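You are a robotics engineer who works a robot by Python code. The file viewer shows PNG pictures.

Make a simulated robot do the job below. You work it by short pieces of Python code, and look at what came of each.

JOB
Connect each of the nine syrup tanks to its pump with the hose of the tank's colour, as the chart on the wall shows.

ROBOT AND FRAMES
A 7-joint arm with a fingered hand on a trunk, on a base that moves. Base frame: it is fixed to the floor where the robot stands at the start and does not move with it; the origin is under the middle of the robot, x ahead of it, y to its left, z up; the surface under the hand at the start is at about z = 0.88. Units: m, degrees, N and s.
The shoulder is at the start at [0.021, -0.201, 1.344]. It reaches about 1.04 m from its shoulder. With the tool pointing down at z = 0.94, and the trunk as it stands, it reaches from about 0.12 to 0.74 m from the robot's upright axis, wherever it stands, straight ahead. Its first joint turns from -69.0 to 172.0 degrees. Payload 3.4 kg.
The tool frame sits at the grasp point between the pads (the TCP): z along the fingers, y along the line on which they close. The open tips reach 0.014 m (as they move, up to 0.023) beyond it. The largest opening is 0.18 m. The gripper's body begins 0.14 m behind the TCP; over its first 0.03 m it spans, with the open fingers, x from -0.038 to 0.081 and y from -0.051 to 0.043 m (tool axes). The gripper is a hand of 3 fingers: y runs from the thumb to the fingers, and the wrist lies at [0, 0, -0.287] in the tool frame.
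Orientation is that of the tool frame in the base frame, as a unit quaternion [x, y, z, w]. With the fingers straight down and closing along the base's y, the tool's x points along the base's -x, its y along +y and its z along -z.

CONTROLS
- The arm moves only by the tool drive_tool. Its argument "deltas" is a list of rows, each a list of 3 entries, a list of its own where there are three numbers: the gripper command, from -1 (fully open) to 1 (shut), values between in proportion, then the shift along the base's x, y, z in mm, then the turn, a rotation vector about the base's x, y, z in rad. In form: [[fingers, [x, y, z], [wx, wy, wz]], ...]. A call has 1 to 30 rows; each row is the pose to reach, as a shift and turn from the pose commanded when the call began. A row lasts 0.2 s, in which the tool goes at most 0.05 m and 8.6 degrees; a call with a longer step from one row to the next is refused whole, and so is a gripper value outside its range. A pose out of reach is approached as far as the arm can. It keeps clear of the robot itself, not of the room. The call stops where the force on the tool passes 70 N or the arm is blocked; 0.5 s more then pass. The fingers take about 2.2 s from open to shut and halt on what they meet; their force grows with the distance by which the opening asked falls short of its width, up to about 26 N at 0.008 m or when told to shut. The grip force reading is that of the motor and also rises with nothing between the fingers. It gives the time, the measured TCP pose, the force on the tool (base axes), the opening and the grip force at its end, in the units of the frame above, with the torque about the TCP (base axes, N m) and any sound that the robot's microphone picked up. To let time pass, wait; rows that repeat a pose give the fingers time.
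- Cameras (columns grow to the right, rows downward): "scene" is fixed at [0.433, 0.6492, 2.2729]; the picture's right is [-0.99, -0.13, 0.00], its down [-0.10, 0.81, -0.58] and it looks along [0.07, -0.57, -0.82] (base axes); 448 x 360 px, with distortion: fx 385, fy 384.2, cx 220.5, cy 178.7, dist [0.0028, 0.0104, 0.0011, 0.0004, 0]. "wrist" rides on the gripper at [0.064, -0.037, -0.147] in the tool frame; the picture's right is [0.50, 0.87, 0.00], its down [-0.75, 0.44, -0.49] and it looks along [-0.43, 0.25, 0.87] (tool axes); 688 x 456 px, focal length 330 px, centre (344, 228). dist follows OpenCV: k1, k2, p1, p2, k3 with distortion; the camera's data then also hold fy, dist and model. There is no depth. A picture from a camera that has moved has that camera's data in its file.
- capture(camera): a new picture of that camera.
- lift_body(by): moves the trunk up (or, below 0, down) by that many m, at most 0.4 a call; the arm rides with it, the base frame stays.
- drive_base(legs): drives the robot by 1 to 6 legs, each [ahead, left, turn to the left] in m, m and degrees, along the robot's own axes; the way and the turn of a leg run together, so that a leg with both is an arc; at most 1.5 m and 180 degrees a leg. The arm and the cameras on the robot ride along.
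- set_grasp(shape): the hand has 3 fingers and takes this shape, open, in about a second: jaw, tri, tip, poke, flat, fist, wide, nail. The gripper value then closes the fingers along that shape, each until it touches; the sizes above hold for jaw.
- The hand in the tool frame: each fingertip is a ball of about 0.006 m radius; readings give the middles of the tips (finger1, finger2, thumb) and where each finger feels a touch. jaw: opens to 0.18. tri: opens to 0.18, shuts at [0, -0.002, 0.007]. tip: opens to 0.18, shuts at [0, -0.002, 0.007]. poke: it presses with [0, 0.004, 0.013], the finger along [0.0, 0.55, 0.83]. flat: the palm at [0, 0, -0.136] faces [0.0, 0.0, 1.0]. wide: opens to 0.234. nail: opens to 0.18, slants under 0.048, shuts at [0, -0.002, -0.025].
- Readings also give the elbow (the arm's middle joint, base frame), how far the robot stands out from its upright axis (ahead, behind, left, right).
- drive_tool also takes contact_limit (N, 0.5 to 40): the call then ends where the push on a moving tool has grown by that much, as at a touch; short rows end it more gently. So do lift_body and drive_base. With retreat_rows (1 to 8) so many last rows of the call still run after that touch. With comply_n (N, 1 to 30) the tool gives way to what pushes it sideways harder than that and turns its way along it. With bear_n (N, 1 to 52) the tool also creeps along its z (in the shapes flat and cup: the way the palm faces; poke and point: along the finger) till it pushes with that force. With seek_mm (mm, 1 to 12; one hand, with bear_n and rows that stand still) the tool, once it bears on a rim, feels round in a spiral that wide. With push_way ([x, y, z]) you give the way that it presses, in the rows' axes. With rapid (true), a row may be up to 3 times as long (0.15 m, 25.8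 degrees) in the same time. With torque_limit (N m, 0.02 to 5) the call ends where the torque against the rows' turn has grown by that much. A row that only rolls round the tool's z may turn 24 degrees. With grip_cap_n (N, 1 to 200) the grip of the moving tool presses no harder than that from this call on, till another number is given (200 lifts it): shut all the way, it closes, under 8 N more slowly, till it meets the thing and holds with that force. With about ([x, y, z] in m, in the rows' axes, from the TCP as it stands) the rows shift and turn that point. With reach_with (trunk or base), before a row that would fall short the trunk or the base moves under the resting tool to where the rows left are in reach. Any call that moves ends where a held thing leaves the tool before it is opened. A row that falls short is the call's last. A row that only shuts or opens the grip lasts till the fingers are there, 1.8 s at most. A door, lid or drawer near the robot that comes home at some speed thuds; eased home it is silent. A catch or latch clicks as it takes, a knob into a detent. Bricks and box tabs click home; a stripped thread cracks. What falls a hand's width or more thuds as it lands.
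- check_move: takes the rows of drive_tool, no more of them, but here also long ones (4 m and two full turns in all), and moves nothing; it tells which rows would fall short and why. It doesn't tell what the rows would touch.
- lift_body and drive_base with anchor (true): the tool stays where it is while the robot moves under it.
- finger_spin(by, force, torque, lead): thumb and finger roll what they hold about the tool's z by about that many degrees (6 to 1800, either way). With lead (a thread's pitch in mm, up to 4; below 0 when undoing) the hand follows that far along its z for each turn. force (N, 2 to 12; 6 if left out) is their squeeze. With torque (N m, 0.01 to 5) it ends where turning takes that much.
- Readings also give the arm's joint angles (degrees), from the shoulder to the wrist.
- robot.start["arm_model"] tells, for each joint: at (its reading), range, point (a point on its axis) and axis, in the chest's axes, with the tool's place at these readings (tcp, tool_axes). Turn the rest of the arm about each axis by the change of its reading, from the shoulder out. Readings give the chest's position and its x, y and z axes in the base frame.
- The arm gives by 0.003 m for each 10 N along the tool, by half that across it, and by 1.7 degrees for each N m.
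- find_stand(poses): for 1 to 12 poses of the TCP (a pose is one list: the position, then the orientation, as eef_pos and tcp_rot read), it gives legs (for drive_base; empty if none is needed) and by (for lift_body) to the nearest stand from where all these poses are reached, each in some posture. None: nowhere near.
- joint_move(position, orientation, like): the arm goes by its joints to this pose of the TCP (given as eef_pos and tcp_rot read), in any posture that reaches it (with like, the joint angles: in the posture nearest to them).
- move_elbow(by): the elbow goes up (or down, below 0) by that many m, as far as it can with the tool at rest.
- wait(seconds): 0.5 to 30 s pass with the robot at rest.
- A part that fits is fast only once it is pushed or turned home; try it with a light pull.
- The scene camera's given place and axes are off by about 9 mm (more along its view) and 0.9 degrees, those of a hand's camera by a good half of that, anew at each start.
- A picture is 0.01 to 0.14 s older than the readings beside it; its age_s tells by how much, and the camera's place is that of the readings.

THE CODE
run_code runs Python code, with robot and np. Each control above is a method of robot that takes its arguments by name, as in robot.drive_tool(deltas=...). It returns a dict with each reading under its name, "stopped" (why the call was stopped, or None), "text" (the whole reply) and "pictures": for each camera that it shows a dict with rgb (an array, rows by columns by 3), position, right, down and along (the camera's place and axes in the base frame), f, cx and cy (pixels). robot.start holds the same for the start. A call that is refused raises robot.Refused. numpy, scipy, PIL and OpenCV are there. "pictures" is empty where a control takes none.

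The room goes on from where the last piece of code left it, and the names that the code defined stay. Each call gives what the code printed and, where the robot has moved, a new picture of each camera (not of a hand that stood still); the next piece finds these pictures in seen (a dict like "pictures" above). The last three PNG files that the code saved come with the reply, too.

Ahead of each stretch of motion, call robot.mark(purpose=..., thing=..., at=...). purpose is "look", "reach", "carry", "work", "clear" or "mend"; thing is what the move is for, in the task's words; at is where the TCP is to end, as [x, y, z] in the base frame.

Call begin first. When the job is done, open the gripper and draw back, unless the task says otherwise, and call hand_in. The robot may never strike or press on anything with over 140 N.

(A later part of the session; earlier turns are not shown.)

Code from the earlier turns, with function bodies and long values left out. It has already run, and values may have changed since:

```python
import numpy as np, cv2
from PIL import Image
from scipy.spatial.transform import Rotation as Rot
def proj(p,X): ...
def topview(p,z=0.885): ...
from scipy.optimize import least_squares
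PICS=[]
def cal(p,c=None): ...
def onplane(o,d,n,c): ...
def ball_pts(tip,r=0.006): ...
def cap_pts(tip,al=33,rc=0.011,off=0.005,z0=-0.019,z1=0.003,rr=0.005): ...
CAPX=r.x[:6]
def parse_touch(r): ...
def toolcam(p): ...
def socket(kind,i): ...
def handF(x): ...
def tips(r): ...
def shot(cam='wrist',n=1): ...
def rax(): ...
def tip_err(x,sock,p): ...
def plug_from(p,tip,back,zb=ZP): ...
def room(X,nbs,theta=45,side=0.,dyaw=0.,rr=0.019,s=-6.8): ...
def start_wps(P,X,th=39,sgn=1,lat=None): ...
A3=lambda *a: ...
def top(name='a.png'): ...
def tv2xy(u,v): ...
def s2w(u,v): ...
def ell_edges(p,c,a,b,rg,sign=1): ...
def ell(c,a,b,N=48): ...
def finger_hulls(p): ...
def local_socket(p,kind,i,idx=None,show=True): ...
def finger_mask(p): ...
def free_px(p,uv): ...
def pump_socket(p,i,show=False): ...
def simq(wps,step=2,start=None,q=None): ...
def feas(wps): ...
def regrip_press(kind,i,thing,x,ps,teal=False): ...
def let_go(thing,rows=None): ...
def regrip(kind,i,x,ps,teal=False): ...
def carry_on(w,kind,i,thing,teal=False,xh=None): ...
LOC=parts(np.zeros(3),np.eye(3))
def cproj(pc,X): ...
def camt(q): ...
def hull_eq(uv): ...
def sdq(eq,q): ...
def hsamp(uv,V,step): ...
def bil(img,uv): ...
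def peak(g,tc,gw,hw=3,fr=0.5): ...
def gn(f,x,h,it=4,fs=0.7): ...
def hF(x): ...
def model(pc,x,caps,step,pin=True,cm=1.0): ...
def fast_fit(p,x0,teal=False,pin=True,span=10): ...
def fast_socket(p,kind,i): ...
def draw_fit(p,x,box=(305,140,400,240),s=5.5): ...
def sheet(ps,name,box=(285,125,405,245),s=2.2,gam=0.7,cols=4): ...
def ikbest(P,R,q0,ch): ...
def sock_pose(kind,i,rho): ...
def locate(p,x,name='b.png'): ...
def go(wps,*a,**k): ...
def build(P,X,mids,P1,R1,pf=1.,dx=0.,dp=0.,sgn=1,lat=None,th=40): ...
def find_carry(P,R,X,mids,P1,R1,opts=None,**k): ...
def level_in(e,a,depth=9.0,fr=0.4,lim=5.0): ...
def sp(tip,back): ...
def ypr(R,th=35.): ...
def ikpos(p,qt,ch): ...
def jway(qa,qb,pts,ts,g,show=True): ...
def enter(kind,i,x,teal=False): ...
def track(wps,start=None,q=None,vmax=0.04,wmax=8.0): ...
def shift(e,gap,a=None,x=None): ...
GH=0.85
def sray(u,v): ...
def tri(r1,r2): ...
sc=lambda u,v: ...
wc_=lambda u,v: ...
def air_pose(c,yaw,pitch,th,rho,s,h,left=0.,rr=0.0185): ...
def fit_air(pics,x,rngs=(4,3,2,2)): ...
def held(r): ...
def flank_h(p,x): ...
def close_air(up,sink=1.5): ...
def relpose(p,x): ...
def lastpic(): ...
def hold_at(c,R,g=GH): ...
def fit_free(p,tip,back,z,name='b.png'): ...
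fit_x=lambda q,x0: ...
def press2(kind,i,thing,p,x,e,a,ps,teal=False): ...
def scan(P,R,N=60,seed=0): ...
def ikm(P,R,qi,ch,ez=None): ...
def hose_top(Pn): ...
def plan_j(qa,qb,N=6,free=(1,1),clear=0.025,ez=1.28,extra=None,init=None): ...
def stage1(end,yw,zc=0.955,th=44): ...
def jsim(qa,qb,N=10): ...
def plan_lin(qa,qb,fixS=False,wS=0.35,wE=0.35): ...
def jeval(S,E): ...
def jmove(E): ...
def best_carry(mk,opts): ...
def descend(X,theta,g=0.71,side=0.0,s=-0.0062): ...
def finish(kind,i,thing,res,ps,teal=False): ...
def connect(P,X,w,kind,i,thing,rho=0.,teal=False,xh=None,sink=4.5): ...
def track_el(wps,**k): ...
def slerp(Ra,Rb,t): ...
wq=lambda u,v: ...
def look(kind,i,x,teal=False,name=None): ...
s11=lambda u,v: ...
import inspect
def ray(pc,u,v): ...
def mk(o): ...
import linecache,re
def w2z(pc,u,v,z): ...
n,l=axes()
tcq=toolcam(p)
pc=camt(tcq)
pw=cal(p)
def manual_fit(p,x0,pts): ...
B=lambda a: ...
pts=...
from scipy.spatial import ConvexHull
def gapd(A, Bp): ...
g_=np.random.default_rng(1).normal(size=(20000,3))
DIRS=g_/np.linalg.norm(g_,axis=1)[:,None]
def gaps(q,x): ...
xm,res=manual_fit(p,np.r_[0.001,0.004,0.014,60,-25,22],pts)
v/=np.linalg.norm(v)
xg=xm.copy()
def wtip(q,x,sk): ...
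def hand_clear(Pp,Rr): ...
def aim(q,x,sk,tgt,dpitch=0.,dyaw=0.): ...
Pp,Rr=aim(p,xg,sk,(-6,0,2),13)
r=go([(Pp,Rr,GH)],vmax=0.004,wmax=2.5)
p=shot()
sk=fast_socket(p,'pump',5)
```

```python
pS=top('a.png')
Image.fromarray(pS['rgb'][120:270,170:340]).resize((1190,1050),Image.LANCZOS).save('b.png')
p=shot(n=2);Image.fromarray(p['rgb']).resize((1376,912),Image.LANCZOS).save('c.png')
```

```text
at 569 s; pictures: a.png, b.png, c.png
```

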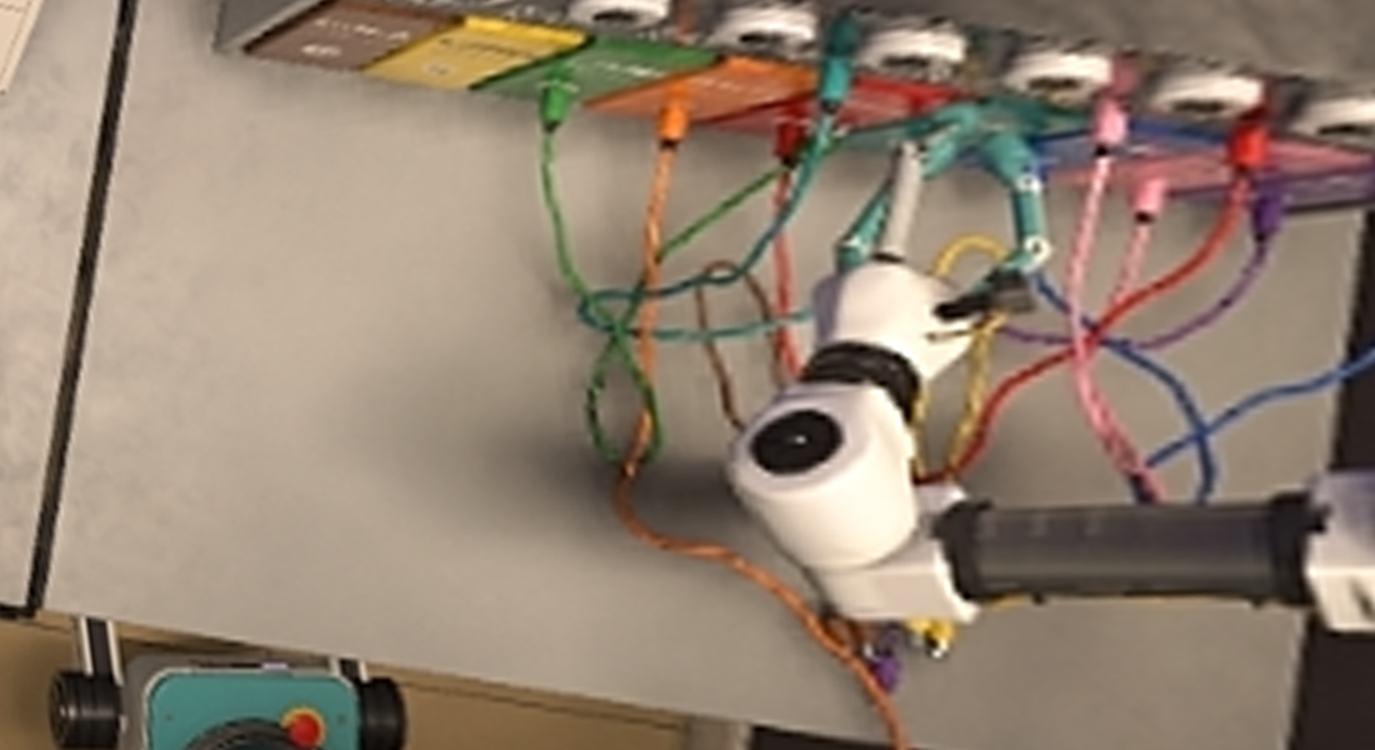

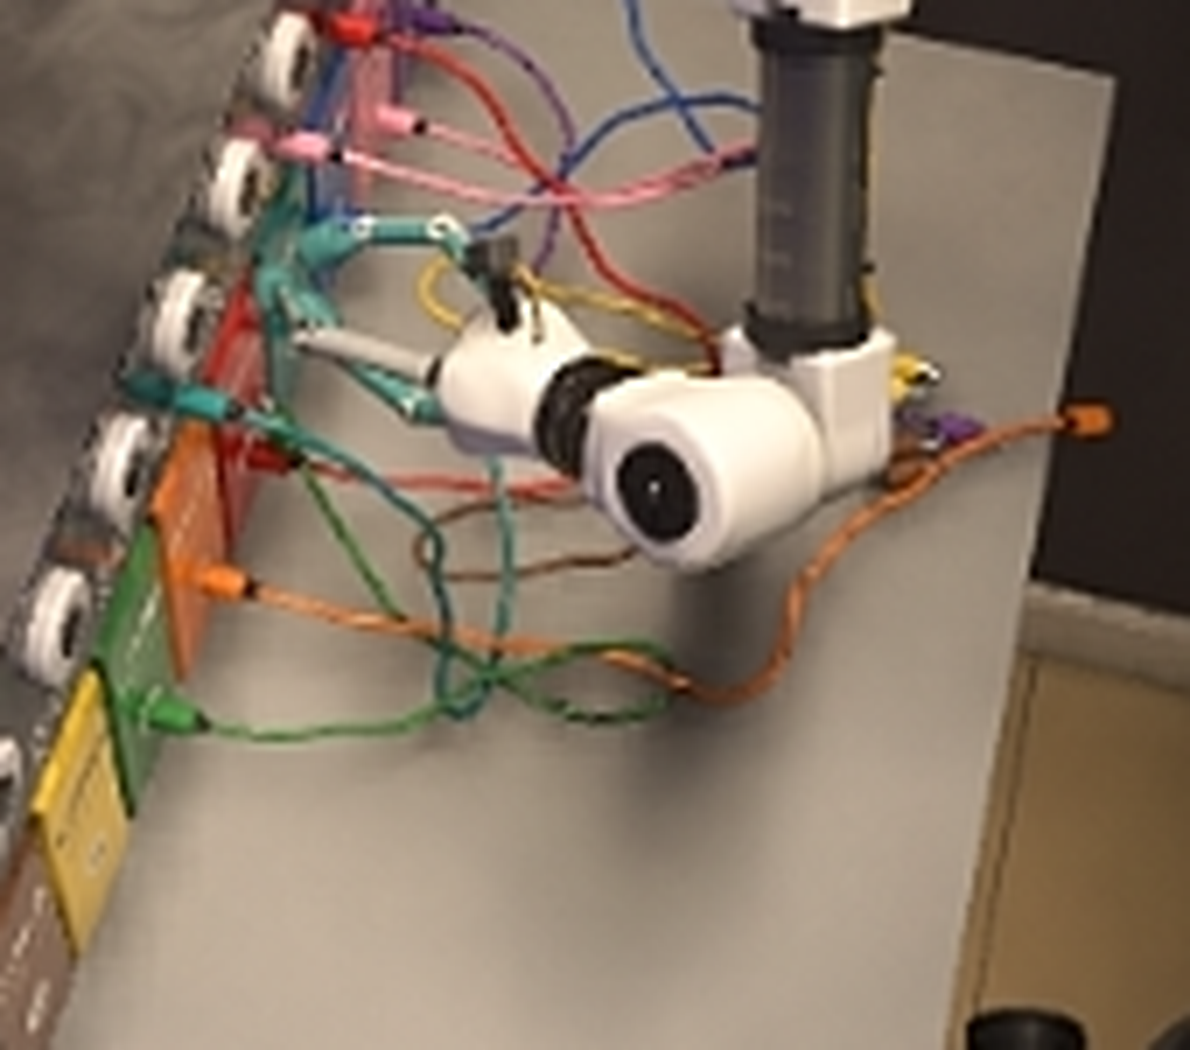

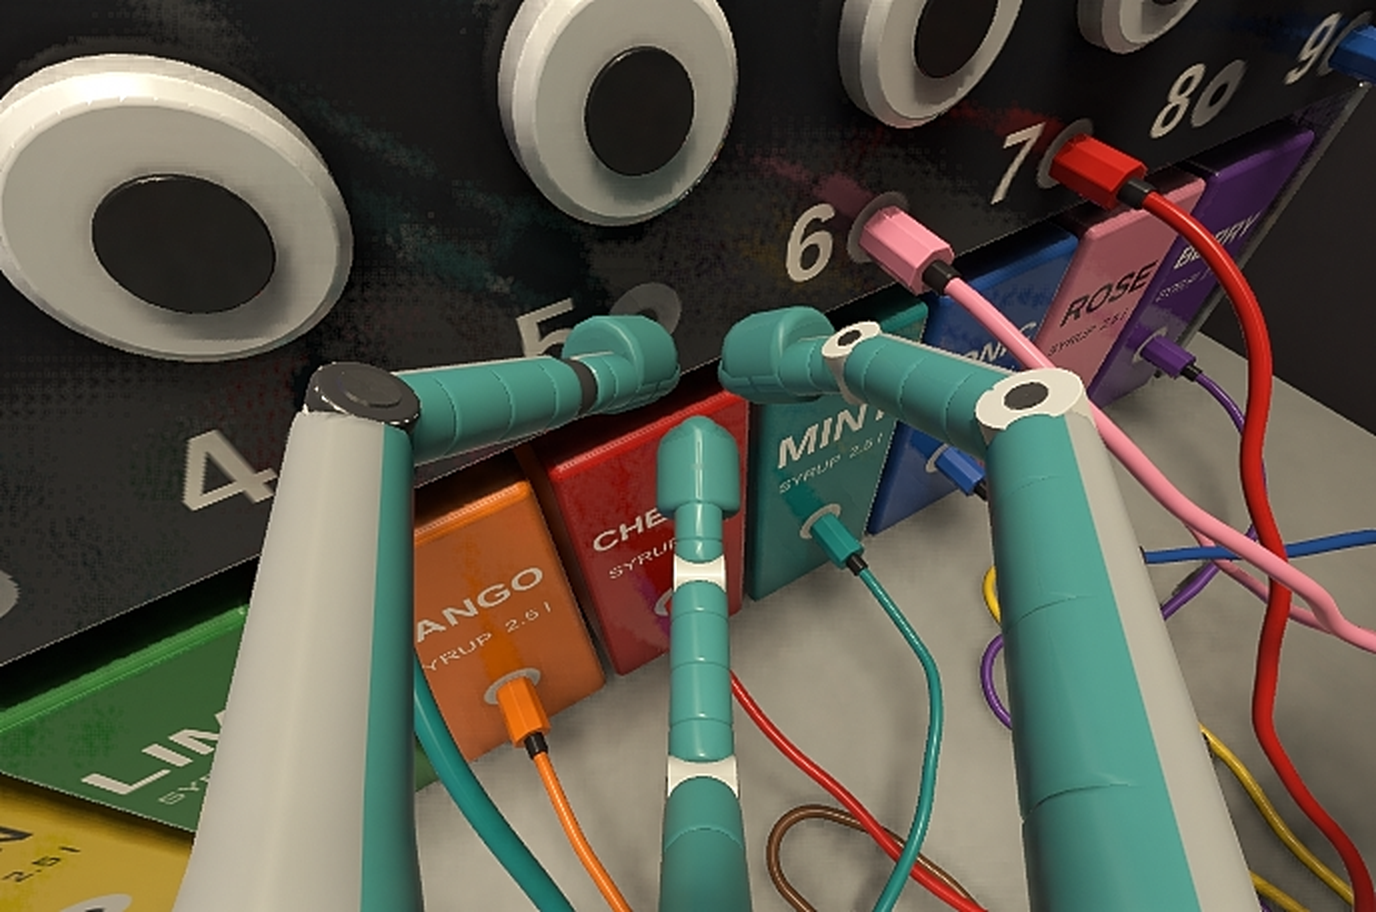

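```python
pS=shot('scene',6)
Image.fromarray(pS['rgb'][160:240,185:275]).resize((1260,1120),Image.BICUBIC).save('b.png')
p=shot(n=2);Image.fromarray(p['rgb']).resize((1376,912),Image.LANCZOS).save('c.png')
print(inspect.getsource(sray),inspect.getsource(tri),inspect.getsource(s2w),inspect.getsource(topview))
```

```text
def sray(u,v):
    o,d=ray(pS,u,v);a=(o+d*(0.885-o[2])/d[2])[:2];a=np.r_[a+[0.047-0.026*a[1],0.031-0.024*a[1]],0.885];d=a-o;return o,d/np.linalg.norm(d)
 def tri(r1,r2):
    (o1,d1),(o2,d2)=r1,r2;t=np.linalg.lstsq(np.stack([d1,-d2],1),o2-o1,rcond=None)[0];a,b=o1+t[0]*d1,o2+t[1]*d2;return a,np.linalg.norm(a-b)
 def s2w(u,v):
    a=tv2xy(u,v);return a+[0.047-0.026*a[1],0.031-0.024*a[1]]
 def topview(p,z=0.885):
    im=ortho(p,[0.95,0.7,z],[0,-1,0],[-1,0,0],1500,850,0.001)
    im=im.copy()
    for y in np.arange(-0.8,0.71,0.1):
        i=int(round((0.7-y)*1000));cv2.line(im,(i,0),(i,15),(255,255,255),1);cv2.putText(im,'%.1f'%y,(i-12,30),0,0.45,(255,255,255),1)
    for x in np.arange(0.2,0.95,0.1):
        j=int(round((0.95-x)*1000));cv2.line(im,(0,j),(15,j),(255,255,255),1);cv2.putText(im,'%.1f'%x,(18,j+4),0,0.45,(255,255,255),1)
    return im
at 569 s; pictures: b.png, c.png
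```

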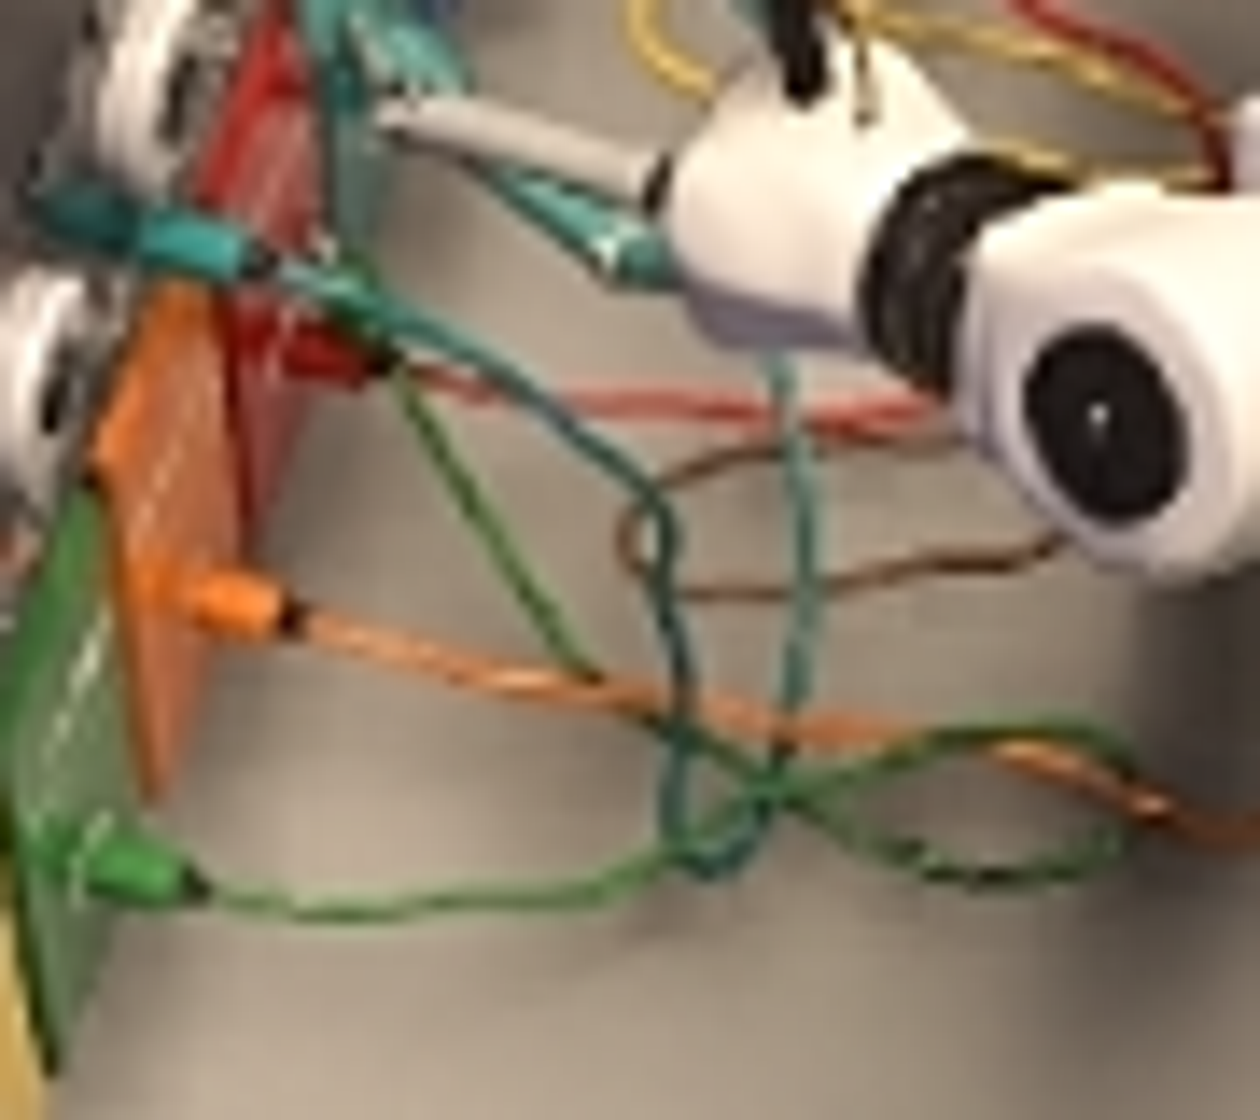

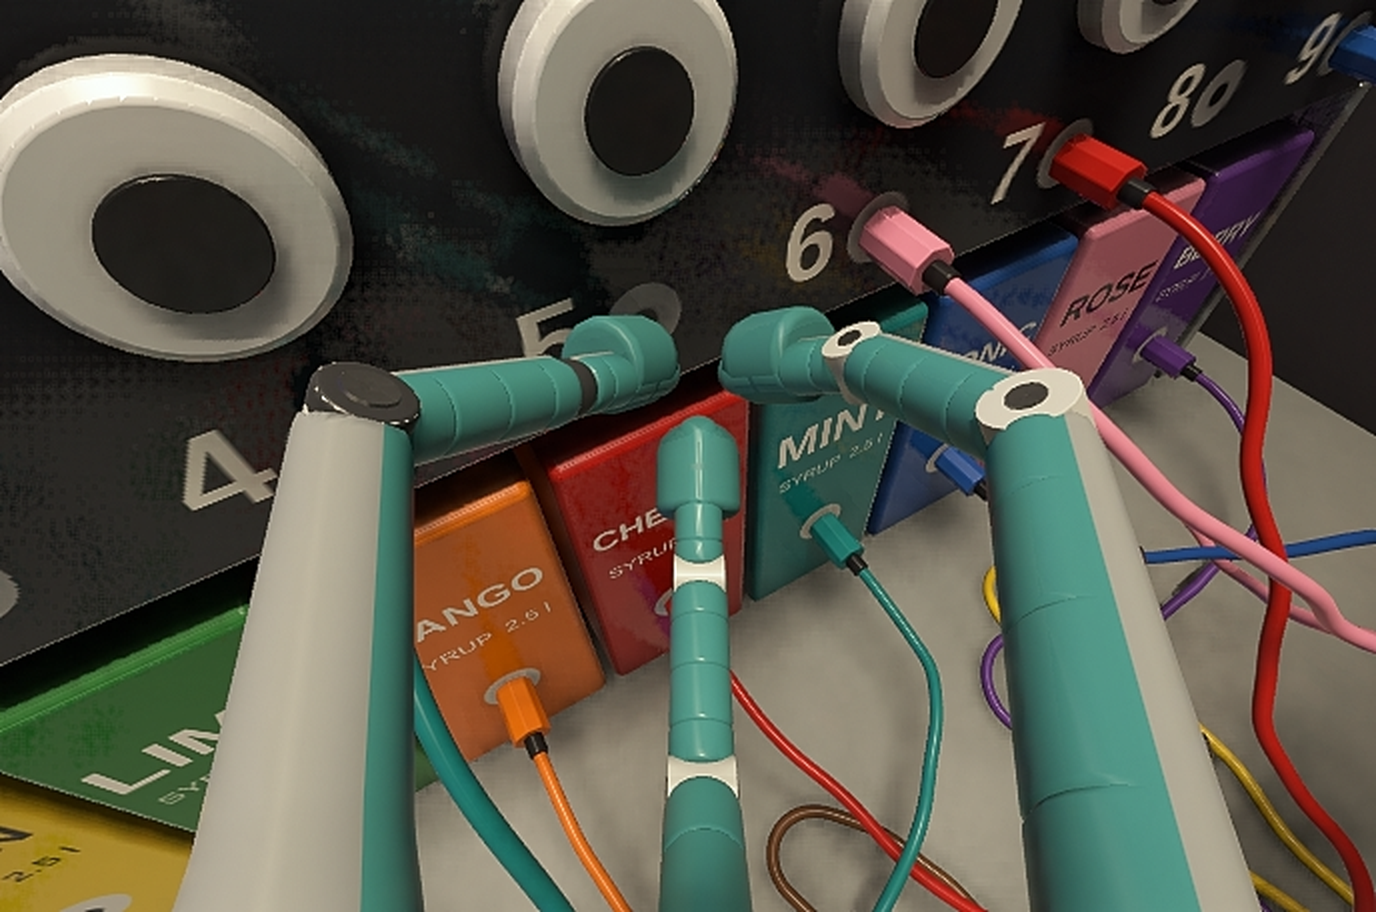

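```python
im=cv2.resize(p['rgb'],None,fx=2,fy=2,interpolation=cv2.INTER_CUBIC);pw=cal(p)
Bs=lambda u_,v_:(185+(u_+.5)/14-.5,160+(v_+.5)/14-.5)
for nm,uv,col in (('plug',(345,280),(255,255,0)),('h1',(410,410),(0,255,0)),('h2',(500,550),(0,255,255)),('h3',(590,680),(255,0,255)),('tealcol',(260,265),(255,255,255)),('redplug',(320,350),(255,0,0))):
    o,d=sray(*Bs(*uv));out=[]
    for z in (0.885,0.92,0.95,0.98,1.01,1.04,1.07,1.10,1.12):
        Q=o+d*(z-o[2])/d[2];u_=proj(pw,Q)[0]*2;out.append(Q[:2].round(3).tolist())
        cv2.circle(im,tuple(int(a) for a in u_),5,col,-1);cv2.putText(im,'%.2f'%z,(int(u_[0])+6,int(u_[1])),0,0.4,col,1)
    print(nm,out)
Image.fromarray(im).save('c.png')
```

```text
plug [[0.662, -0.272], [0.656, -0.249], [0.651, -0.229], [0.646, -0.209], [0.641, -0.189], [0.637, -0.169], [0.632, -0.149], [0.627, -0.129], [0.623, -0.116]]
h1 [[0.634, -0.227], [0.629, -0.205], [0.624, -0.186], [0.62, -0.167], [0.616, -0.148], [0.611, -0.129], [0.607, -0.11], [0.603, -0.091], [0.6, -0.079]]
h2 [[0.598, -0.181], [0.594, -0.16], [0.591, -0.142], [0.587, -0.124], [0.584, -0.106], [0.58, -0.088], [0.576, -0.07], [0.573, -0.052], [0.57, -0.04]]
h3 [[0.565, -0.14], [0.561, -0.12], [0.559, -0.103], [0.556, -0.086], [0.553, -0.069], [0.55, -0.052], [0.547, -0.035], [0.544, -0.018], [0.542, -0.006]]
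tealcol [[0.69, -0.274], [0.683, -0.251], [0.678, -0.231], [0.672, -0.211], [0.666, -0.191], [0.661, -0.171], [0.655, -0.151], [0.65, -0.131], [0.646, -0.118]]
redplug [[0.665, -0.245], [0.659, -0.223], [0.654, -0.203], [0.649, -0.184], [0.644, -0.165], [0.639, -0.145], [0.634, -0.126], [0.629, -0.107], [0.626, -0.094]]
at 569 s; pictures: c.png
```

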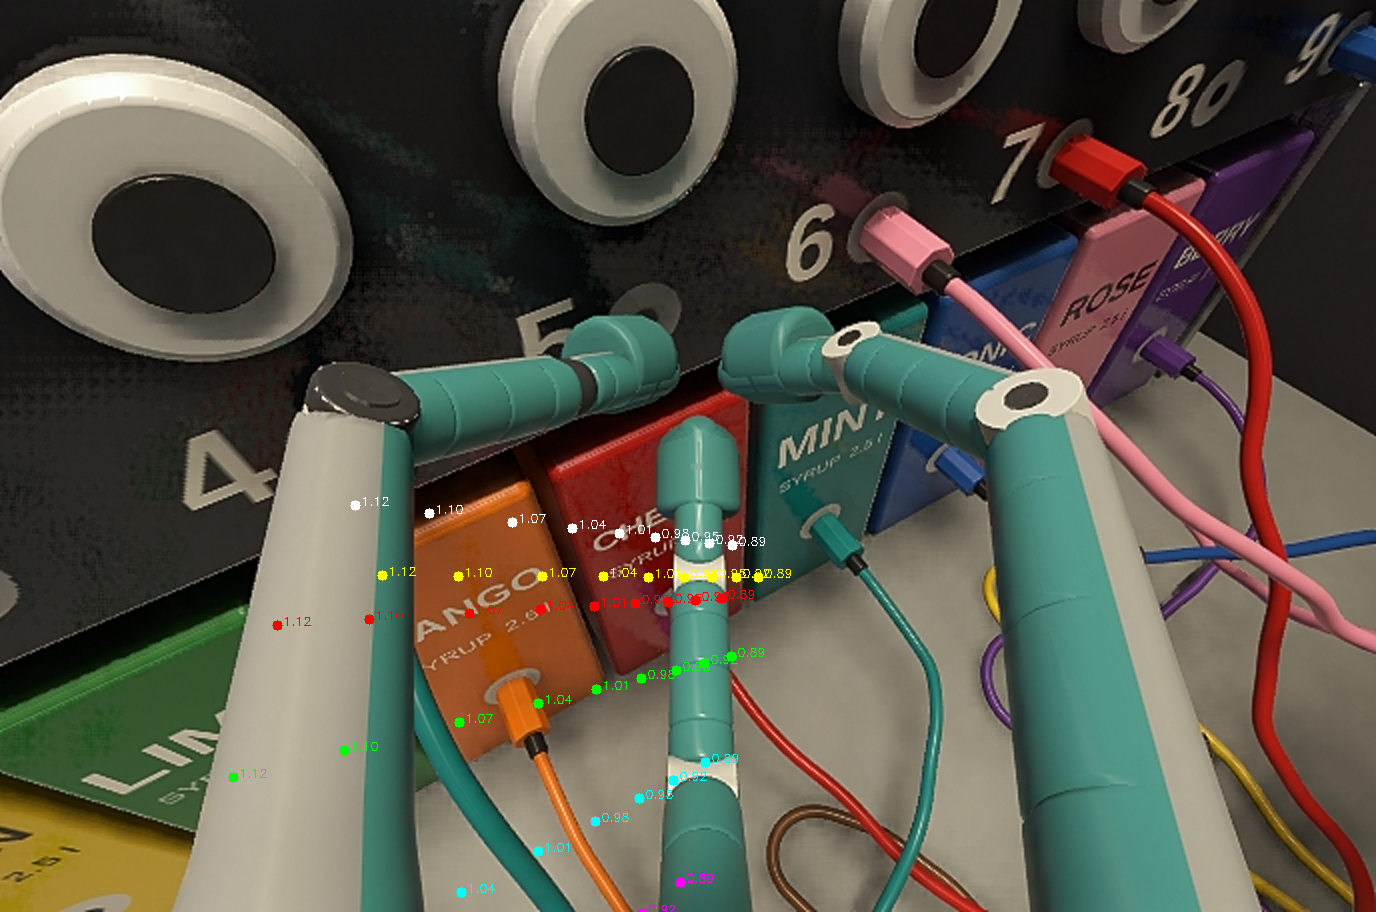

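```python
SP=[q for q in PICS if q.get('cam')=='scene'];print([q['r']['time'] for q in SP])
def near(t): return min(SP,key=lambda q:abs(q['r']['time']-t))
def crop(q): 
    im=cv2.resize(q['rgb'][130:300,170:340],None,fx=3,fy=3,interpolation=cv2.INTER_CUBIC);cv2.putText(im,'%.0f'%q['r']['time'],(5,20),0,0.7,(255,255,255),2);return im
sel=[];last=None
for q in SP:
    if last is None or q['r']['time']-last>1: sel.append(q);last=q['r']['time']
sel=sel[-12:]
Image.fromarray(np.vstack([np.hstack([crop(q) for q in sel[j:j+3]]) for j in (0,3)])).save('a.png')
Image.fromarray(np.vstack([np.hstack([crop(q) for q in sel[j:j+3]]) for j in (6,9)])).save('b.png')
```

```text
[4.4, 5.7, 11.3, 83.7, 106.9, 152.7, 160.0, 191.9, 214.9, 240.2, 307.8, 326.8, 359.7, 365.2, 393.0, 450.9, 464.6, 466.4, 490.0, 496.7, 516.9, 533.0, 542.5, 545.6, 545.6, 545.6, 547.5, 549.5, 550.9, 568.5, 568.5]
at 569 s; pictures: a.png, b.png
```

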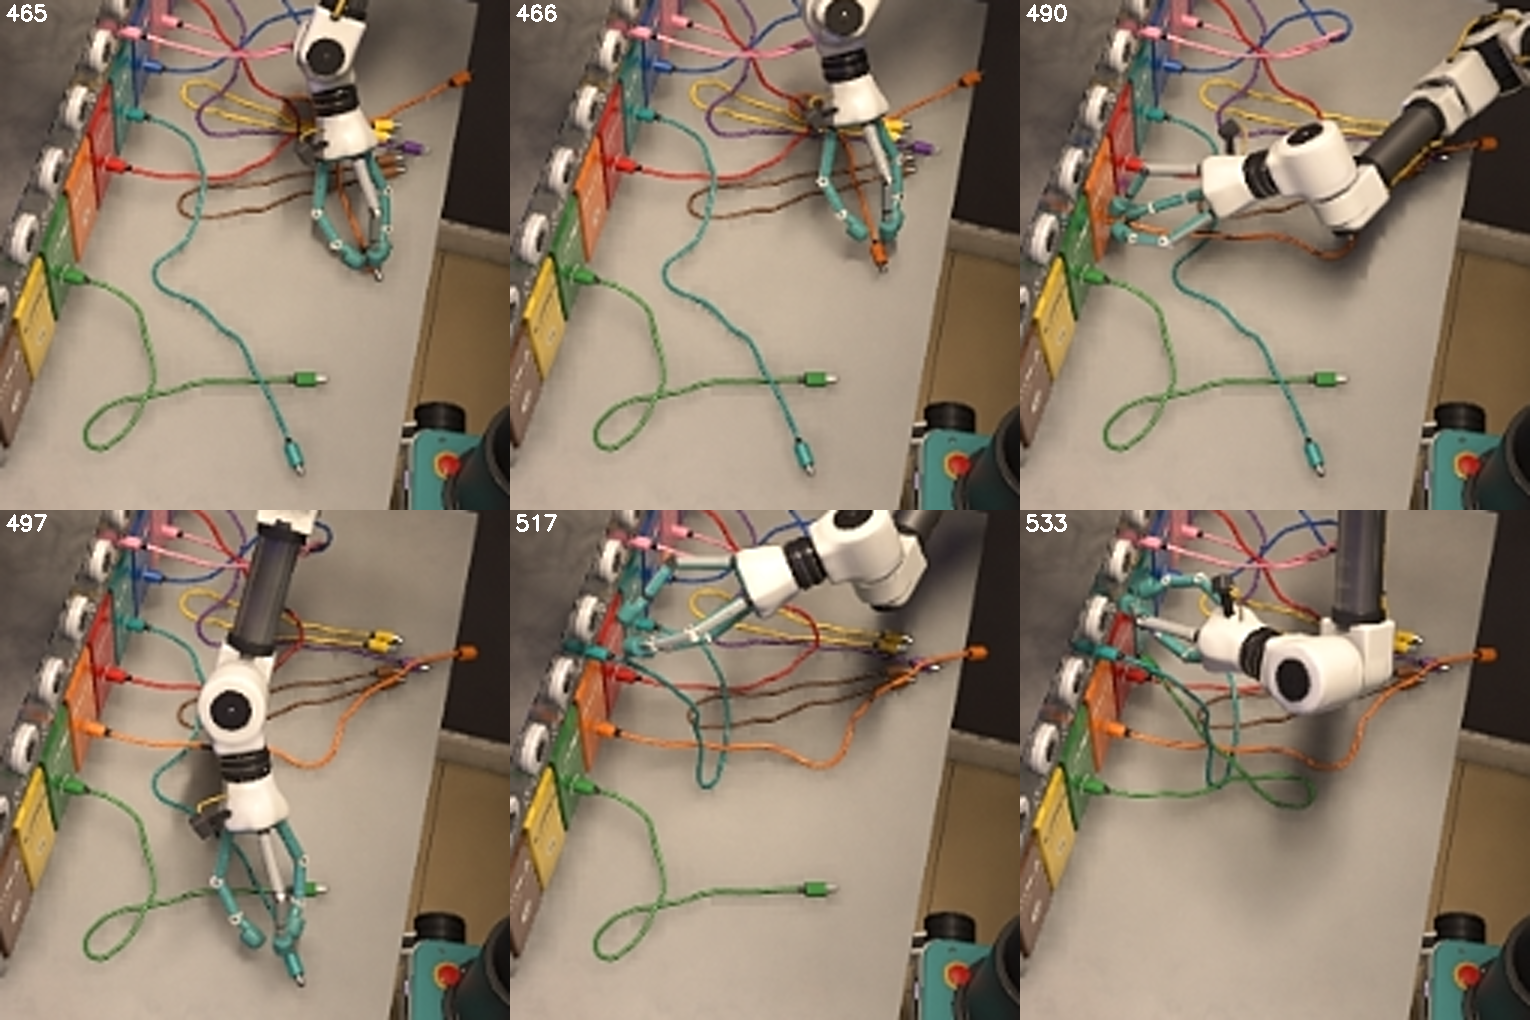

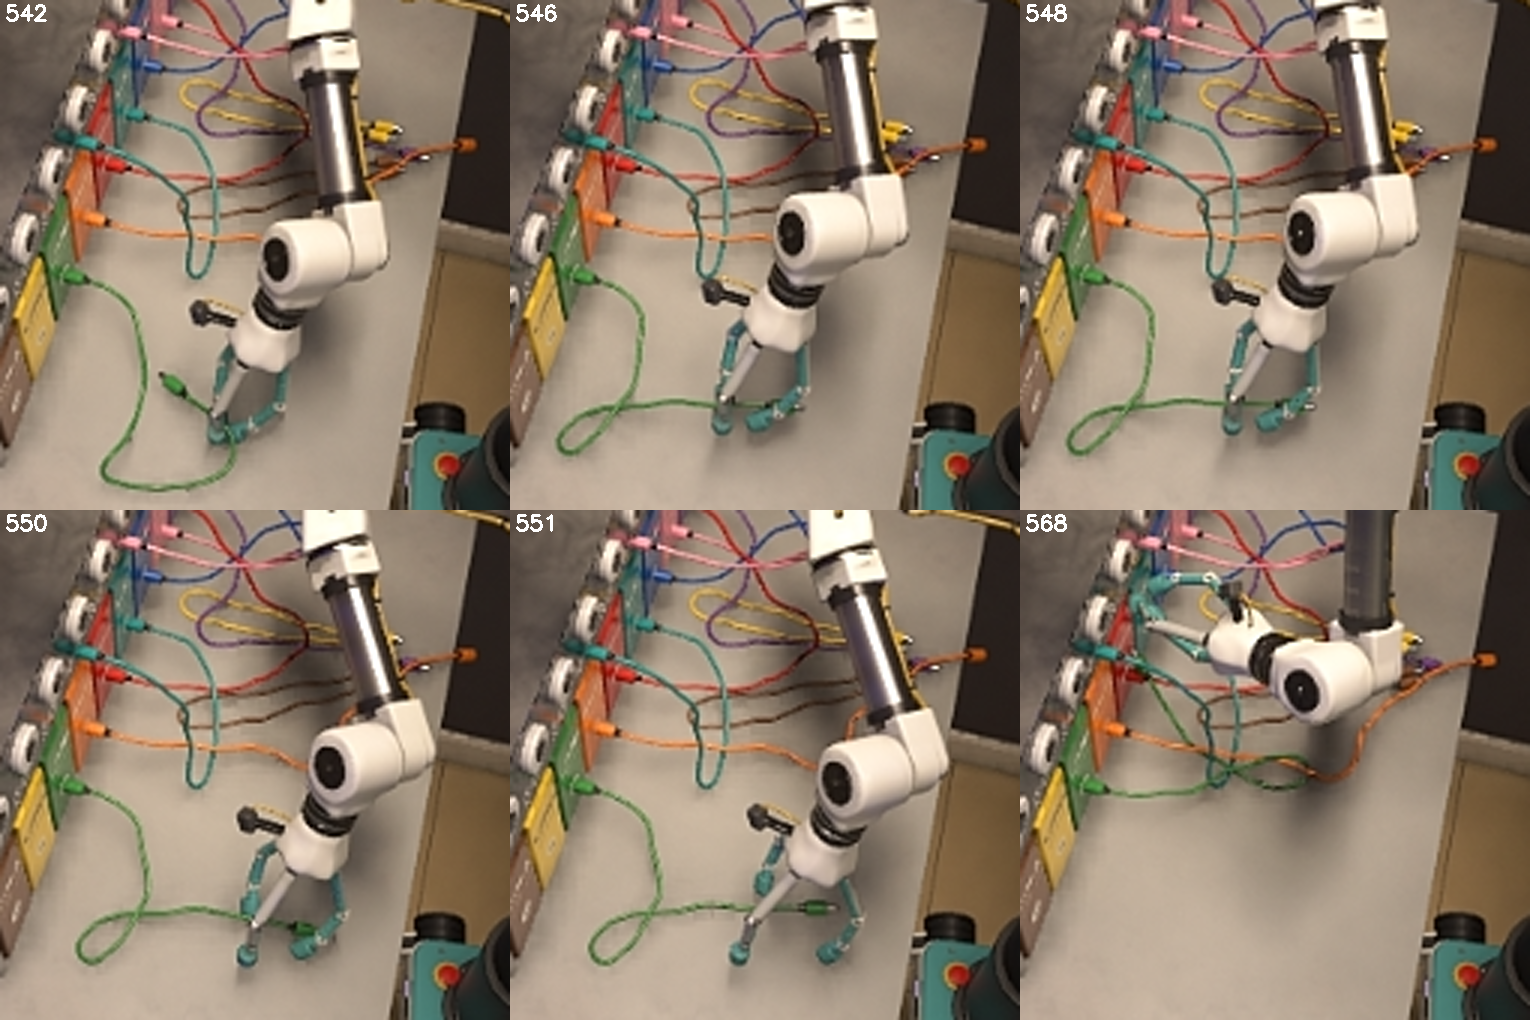

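```python
def z(q,c,r=22,s=11):
    im=cv2.resize(q['rgb'][c[1]-r:c[1]+r,c[0]-r:c[0]+r],None,fx=s,fy=s,interpolation=cv2.INTER_LANCZOS4);cv2.putText(im,'%.0f'%q['r']['time'],(5,20),0,0.7,(255,255,255),2);return im
Image.fromarray(np.vstack([np.hstack([z(near(465),(217,263)),z(near(517),(217,263)),z(near(533),(245,217))]),np.hstack([z(near(545.6),(210,265)),z(near(551),(217,263)),z(SP[-1],(242,215))])])).save('a.png')
WP=[q for q in PICS if q.get('cam')=='wrist' and q['r']['time']>490];print([q['r']['time'] for q in WP])
def wn(t): return min(WP,key=lambda q:abs(q['r']['time']-t))
ims=[]
for t in (496.7,522,530.8,533,537,542.5):
    q=wn(t);im=q['rgb'].copy();cv2.putText(im,'%.0f'%q['r']['time'],(5,20),0,0.7,(255,255,255),2);ims.append(im)
Image.fromarray(np.vstack([np.hstack(ims[j:j+2]) for j in (0,2,4)])).save('b.png')
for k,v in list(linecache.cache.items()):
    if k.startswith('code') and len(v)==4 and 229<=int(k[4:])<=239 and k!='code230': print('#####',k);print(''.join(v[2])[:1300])
```

```text
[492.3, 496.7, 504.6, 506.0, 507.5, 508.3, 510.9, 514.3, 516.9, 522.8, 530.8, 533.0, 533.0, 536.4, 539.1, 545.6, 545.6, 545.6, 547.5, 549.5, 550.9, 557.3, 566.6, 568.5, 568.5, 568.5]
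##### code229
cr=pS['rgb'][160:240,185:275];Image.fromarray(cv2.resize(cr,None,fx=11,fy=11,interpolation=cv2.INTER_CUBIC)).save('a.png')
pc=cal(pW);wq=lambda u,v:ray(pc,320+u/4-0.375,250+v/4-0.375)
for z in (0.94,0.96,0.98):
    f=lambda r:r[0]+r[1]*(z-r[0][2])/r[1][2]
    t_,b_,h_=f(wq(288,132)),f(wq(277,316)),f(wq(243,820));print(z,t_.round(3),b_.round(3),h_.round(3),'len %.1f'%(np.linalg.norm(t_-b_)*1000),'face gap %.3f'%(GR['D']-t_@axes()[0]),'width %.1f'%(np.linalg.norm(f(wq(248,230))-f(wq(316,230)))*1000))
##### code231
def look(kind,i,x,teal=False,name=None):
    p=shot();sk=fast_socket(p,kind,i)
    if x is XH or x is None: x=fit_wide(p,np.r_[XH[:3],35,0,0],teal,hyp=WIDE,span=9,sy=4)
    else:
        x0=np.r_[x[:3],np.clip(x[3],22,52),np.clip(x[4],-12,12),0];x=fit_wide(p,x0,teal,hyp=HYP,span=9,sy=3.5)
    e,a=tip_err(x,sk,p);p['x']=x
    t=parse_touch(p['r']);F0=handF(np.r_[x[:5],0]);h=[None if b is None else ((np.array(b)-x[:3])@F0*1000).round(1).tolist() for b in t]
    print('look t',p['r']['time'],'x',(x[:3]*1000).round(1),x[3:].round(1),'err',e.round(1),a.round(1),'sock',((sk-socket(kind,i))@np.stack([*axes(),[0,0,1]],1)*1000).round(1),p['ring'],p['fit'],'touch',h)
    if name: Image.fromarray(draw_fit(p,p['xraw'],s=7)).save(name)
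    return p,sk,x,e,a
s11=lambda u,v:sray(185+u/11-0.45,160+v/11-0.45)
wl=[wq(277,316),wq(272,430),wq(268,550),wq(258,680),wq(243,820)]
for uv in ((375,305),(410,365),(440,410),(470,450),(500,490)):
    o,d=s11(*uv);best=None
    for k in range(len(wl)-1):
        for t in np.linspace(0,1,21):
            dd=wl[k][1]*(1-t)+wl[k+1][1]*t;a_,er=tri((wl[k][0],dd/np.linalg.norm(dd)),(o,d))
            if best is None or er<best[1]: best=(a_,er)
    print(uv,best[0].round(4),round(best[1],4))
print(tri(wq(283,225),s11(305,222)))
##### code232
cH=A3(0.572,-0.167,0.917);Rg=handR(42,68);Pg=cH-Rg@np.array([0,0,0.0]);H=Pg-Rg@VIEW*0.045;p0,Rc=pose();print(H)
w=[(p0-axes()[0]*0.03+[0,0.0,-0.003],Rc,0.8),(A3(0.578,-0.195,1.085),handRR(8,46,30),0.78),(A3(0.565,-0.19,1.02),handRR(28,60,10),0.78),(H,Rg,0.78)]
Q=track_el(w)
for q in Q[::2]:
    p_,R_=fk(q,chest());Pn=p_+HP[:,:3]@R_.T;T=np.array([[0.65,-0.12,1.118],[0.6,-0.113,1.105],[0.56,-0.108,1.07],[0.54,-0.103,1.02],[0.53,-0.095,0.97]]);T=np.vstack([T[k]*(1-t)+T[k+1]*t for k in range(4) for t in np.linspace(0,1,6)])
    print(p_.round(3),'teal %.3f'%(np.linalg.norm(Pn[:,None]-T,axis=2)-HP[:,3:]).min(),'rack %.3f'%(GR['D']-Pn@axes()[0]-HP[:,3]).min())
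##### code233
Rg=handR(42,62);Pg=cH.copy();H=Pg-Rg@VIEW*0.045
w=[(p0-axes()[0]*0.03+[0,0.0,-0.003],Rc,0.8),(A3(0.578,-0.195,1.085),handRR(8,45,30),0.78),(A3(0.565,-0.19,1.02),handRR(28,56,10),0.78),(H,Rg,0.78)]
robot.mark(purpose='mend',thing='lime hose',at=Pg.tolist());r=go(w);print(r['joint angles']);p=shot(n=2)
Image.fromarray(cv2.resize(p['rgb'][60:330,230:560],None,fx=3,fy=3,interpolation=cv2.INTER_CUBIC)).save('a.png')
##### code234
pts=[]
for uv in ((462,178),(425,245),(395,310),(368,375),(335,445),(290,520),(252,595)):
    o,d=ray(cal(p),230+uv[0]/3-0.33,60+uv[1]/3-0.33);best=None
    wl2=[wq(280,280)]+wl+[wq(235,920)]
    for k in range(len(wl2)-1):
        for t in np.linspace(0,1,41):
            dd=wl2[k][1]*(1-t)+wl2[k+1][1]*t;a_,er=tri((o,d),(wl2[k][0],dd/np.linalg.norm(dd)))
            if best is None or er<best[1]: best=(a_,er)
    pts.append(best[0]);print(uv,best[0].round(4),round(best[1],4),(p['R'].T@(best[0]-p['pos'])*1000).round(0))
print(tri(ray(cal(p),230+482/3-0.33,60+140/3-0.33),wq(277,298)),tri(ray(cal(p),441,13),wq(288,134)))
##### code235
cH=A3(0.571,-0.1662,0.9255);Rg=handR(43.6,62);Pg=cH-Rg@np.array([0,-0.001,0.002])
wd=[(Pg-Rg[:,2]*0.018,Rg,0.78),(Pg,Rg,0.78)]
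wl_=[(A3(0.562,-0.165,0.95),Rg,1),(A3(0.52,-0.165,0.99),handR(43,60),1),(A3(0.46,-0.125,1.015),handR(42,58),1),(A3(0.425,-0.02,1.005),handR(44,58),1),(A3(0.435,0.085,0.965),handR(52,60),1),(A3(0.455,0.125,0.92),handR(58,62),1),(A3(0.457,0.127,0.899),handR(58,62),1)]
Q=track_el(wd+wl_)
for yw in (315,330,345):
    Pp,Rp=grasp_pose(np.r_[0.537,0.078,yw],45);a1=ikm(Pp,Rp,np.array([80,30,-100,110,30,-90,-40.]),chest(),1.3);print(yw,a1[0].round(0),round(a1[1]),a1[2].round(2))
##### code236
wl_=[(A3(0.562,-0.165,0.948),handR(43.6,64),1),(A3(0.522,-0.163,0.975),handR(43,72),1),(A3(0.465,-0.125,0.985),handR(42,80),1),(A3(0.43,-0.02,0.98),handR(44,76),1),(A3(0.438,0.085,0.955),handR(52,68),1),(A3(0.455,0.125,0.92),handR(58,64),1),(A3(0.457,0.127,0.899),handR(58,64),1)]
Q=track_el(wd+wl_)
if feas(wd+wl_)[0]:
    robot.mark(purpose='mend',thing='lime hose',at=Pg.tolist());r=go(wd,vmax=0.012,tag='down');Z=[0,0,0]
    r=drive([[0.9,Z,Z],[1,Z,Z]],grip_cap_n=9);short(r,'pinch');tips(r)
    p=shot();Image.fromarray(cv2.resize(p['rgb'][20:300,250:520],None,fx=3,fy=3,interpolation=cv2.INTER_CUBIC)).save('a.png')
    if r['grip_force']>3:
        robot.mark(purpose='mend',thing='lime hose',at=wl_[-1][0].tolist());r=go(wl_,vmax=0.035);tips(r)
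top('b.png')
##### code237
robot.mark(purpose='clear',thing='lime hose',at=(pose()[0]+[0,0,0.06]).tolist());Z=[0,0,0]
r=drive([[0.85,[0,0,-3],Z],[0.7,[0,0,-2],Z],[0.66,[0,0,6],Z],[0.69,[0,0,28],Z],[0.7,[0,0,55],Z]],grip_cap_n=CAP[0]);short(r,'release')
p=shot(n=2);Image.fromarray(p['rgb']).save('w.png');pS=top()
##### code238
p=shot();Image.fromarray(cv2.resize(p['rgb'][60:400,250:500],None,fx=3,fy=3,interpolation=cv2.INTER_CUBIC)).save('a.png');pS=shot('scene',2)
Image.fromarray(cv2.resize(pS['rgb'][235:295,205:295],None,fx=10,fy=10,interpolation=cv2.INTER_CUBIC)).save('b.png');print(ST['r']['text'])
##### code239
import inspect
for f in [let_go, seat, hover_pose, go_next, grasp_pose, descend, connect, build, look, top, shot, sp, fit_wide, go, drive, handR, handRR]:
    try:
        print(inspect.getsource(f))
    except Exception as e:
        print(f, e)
at 569 s; pictures: a.png, b.png
```

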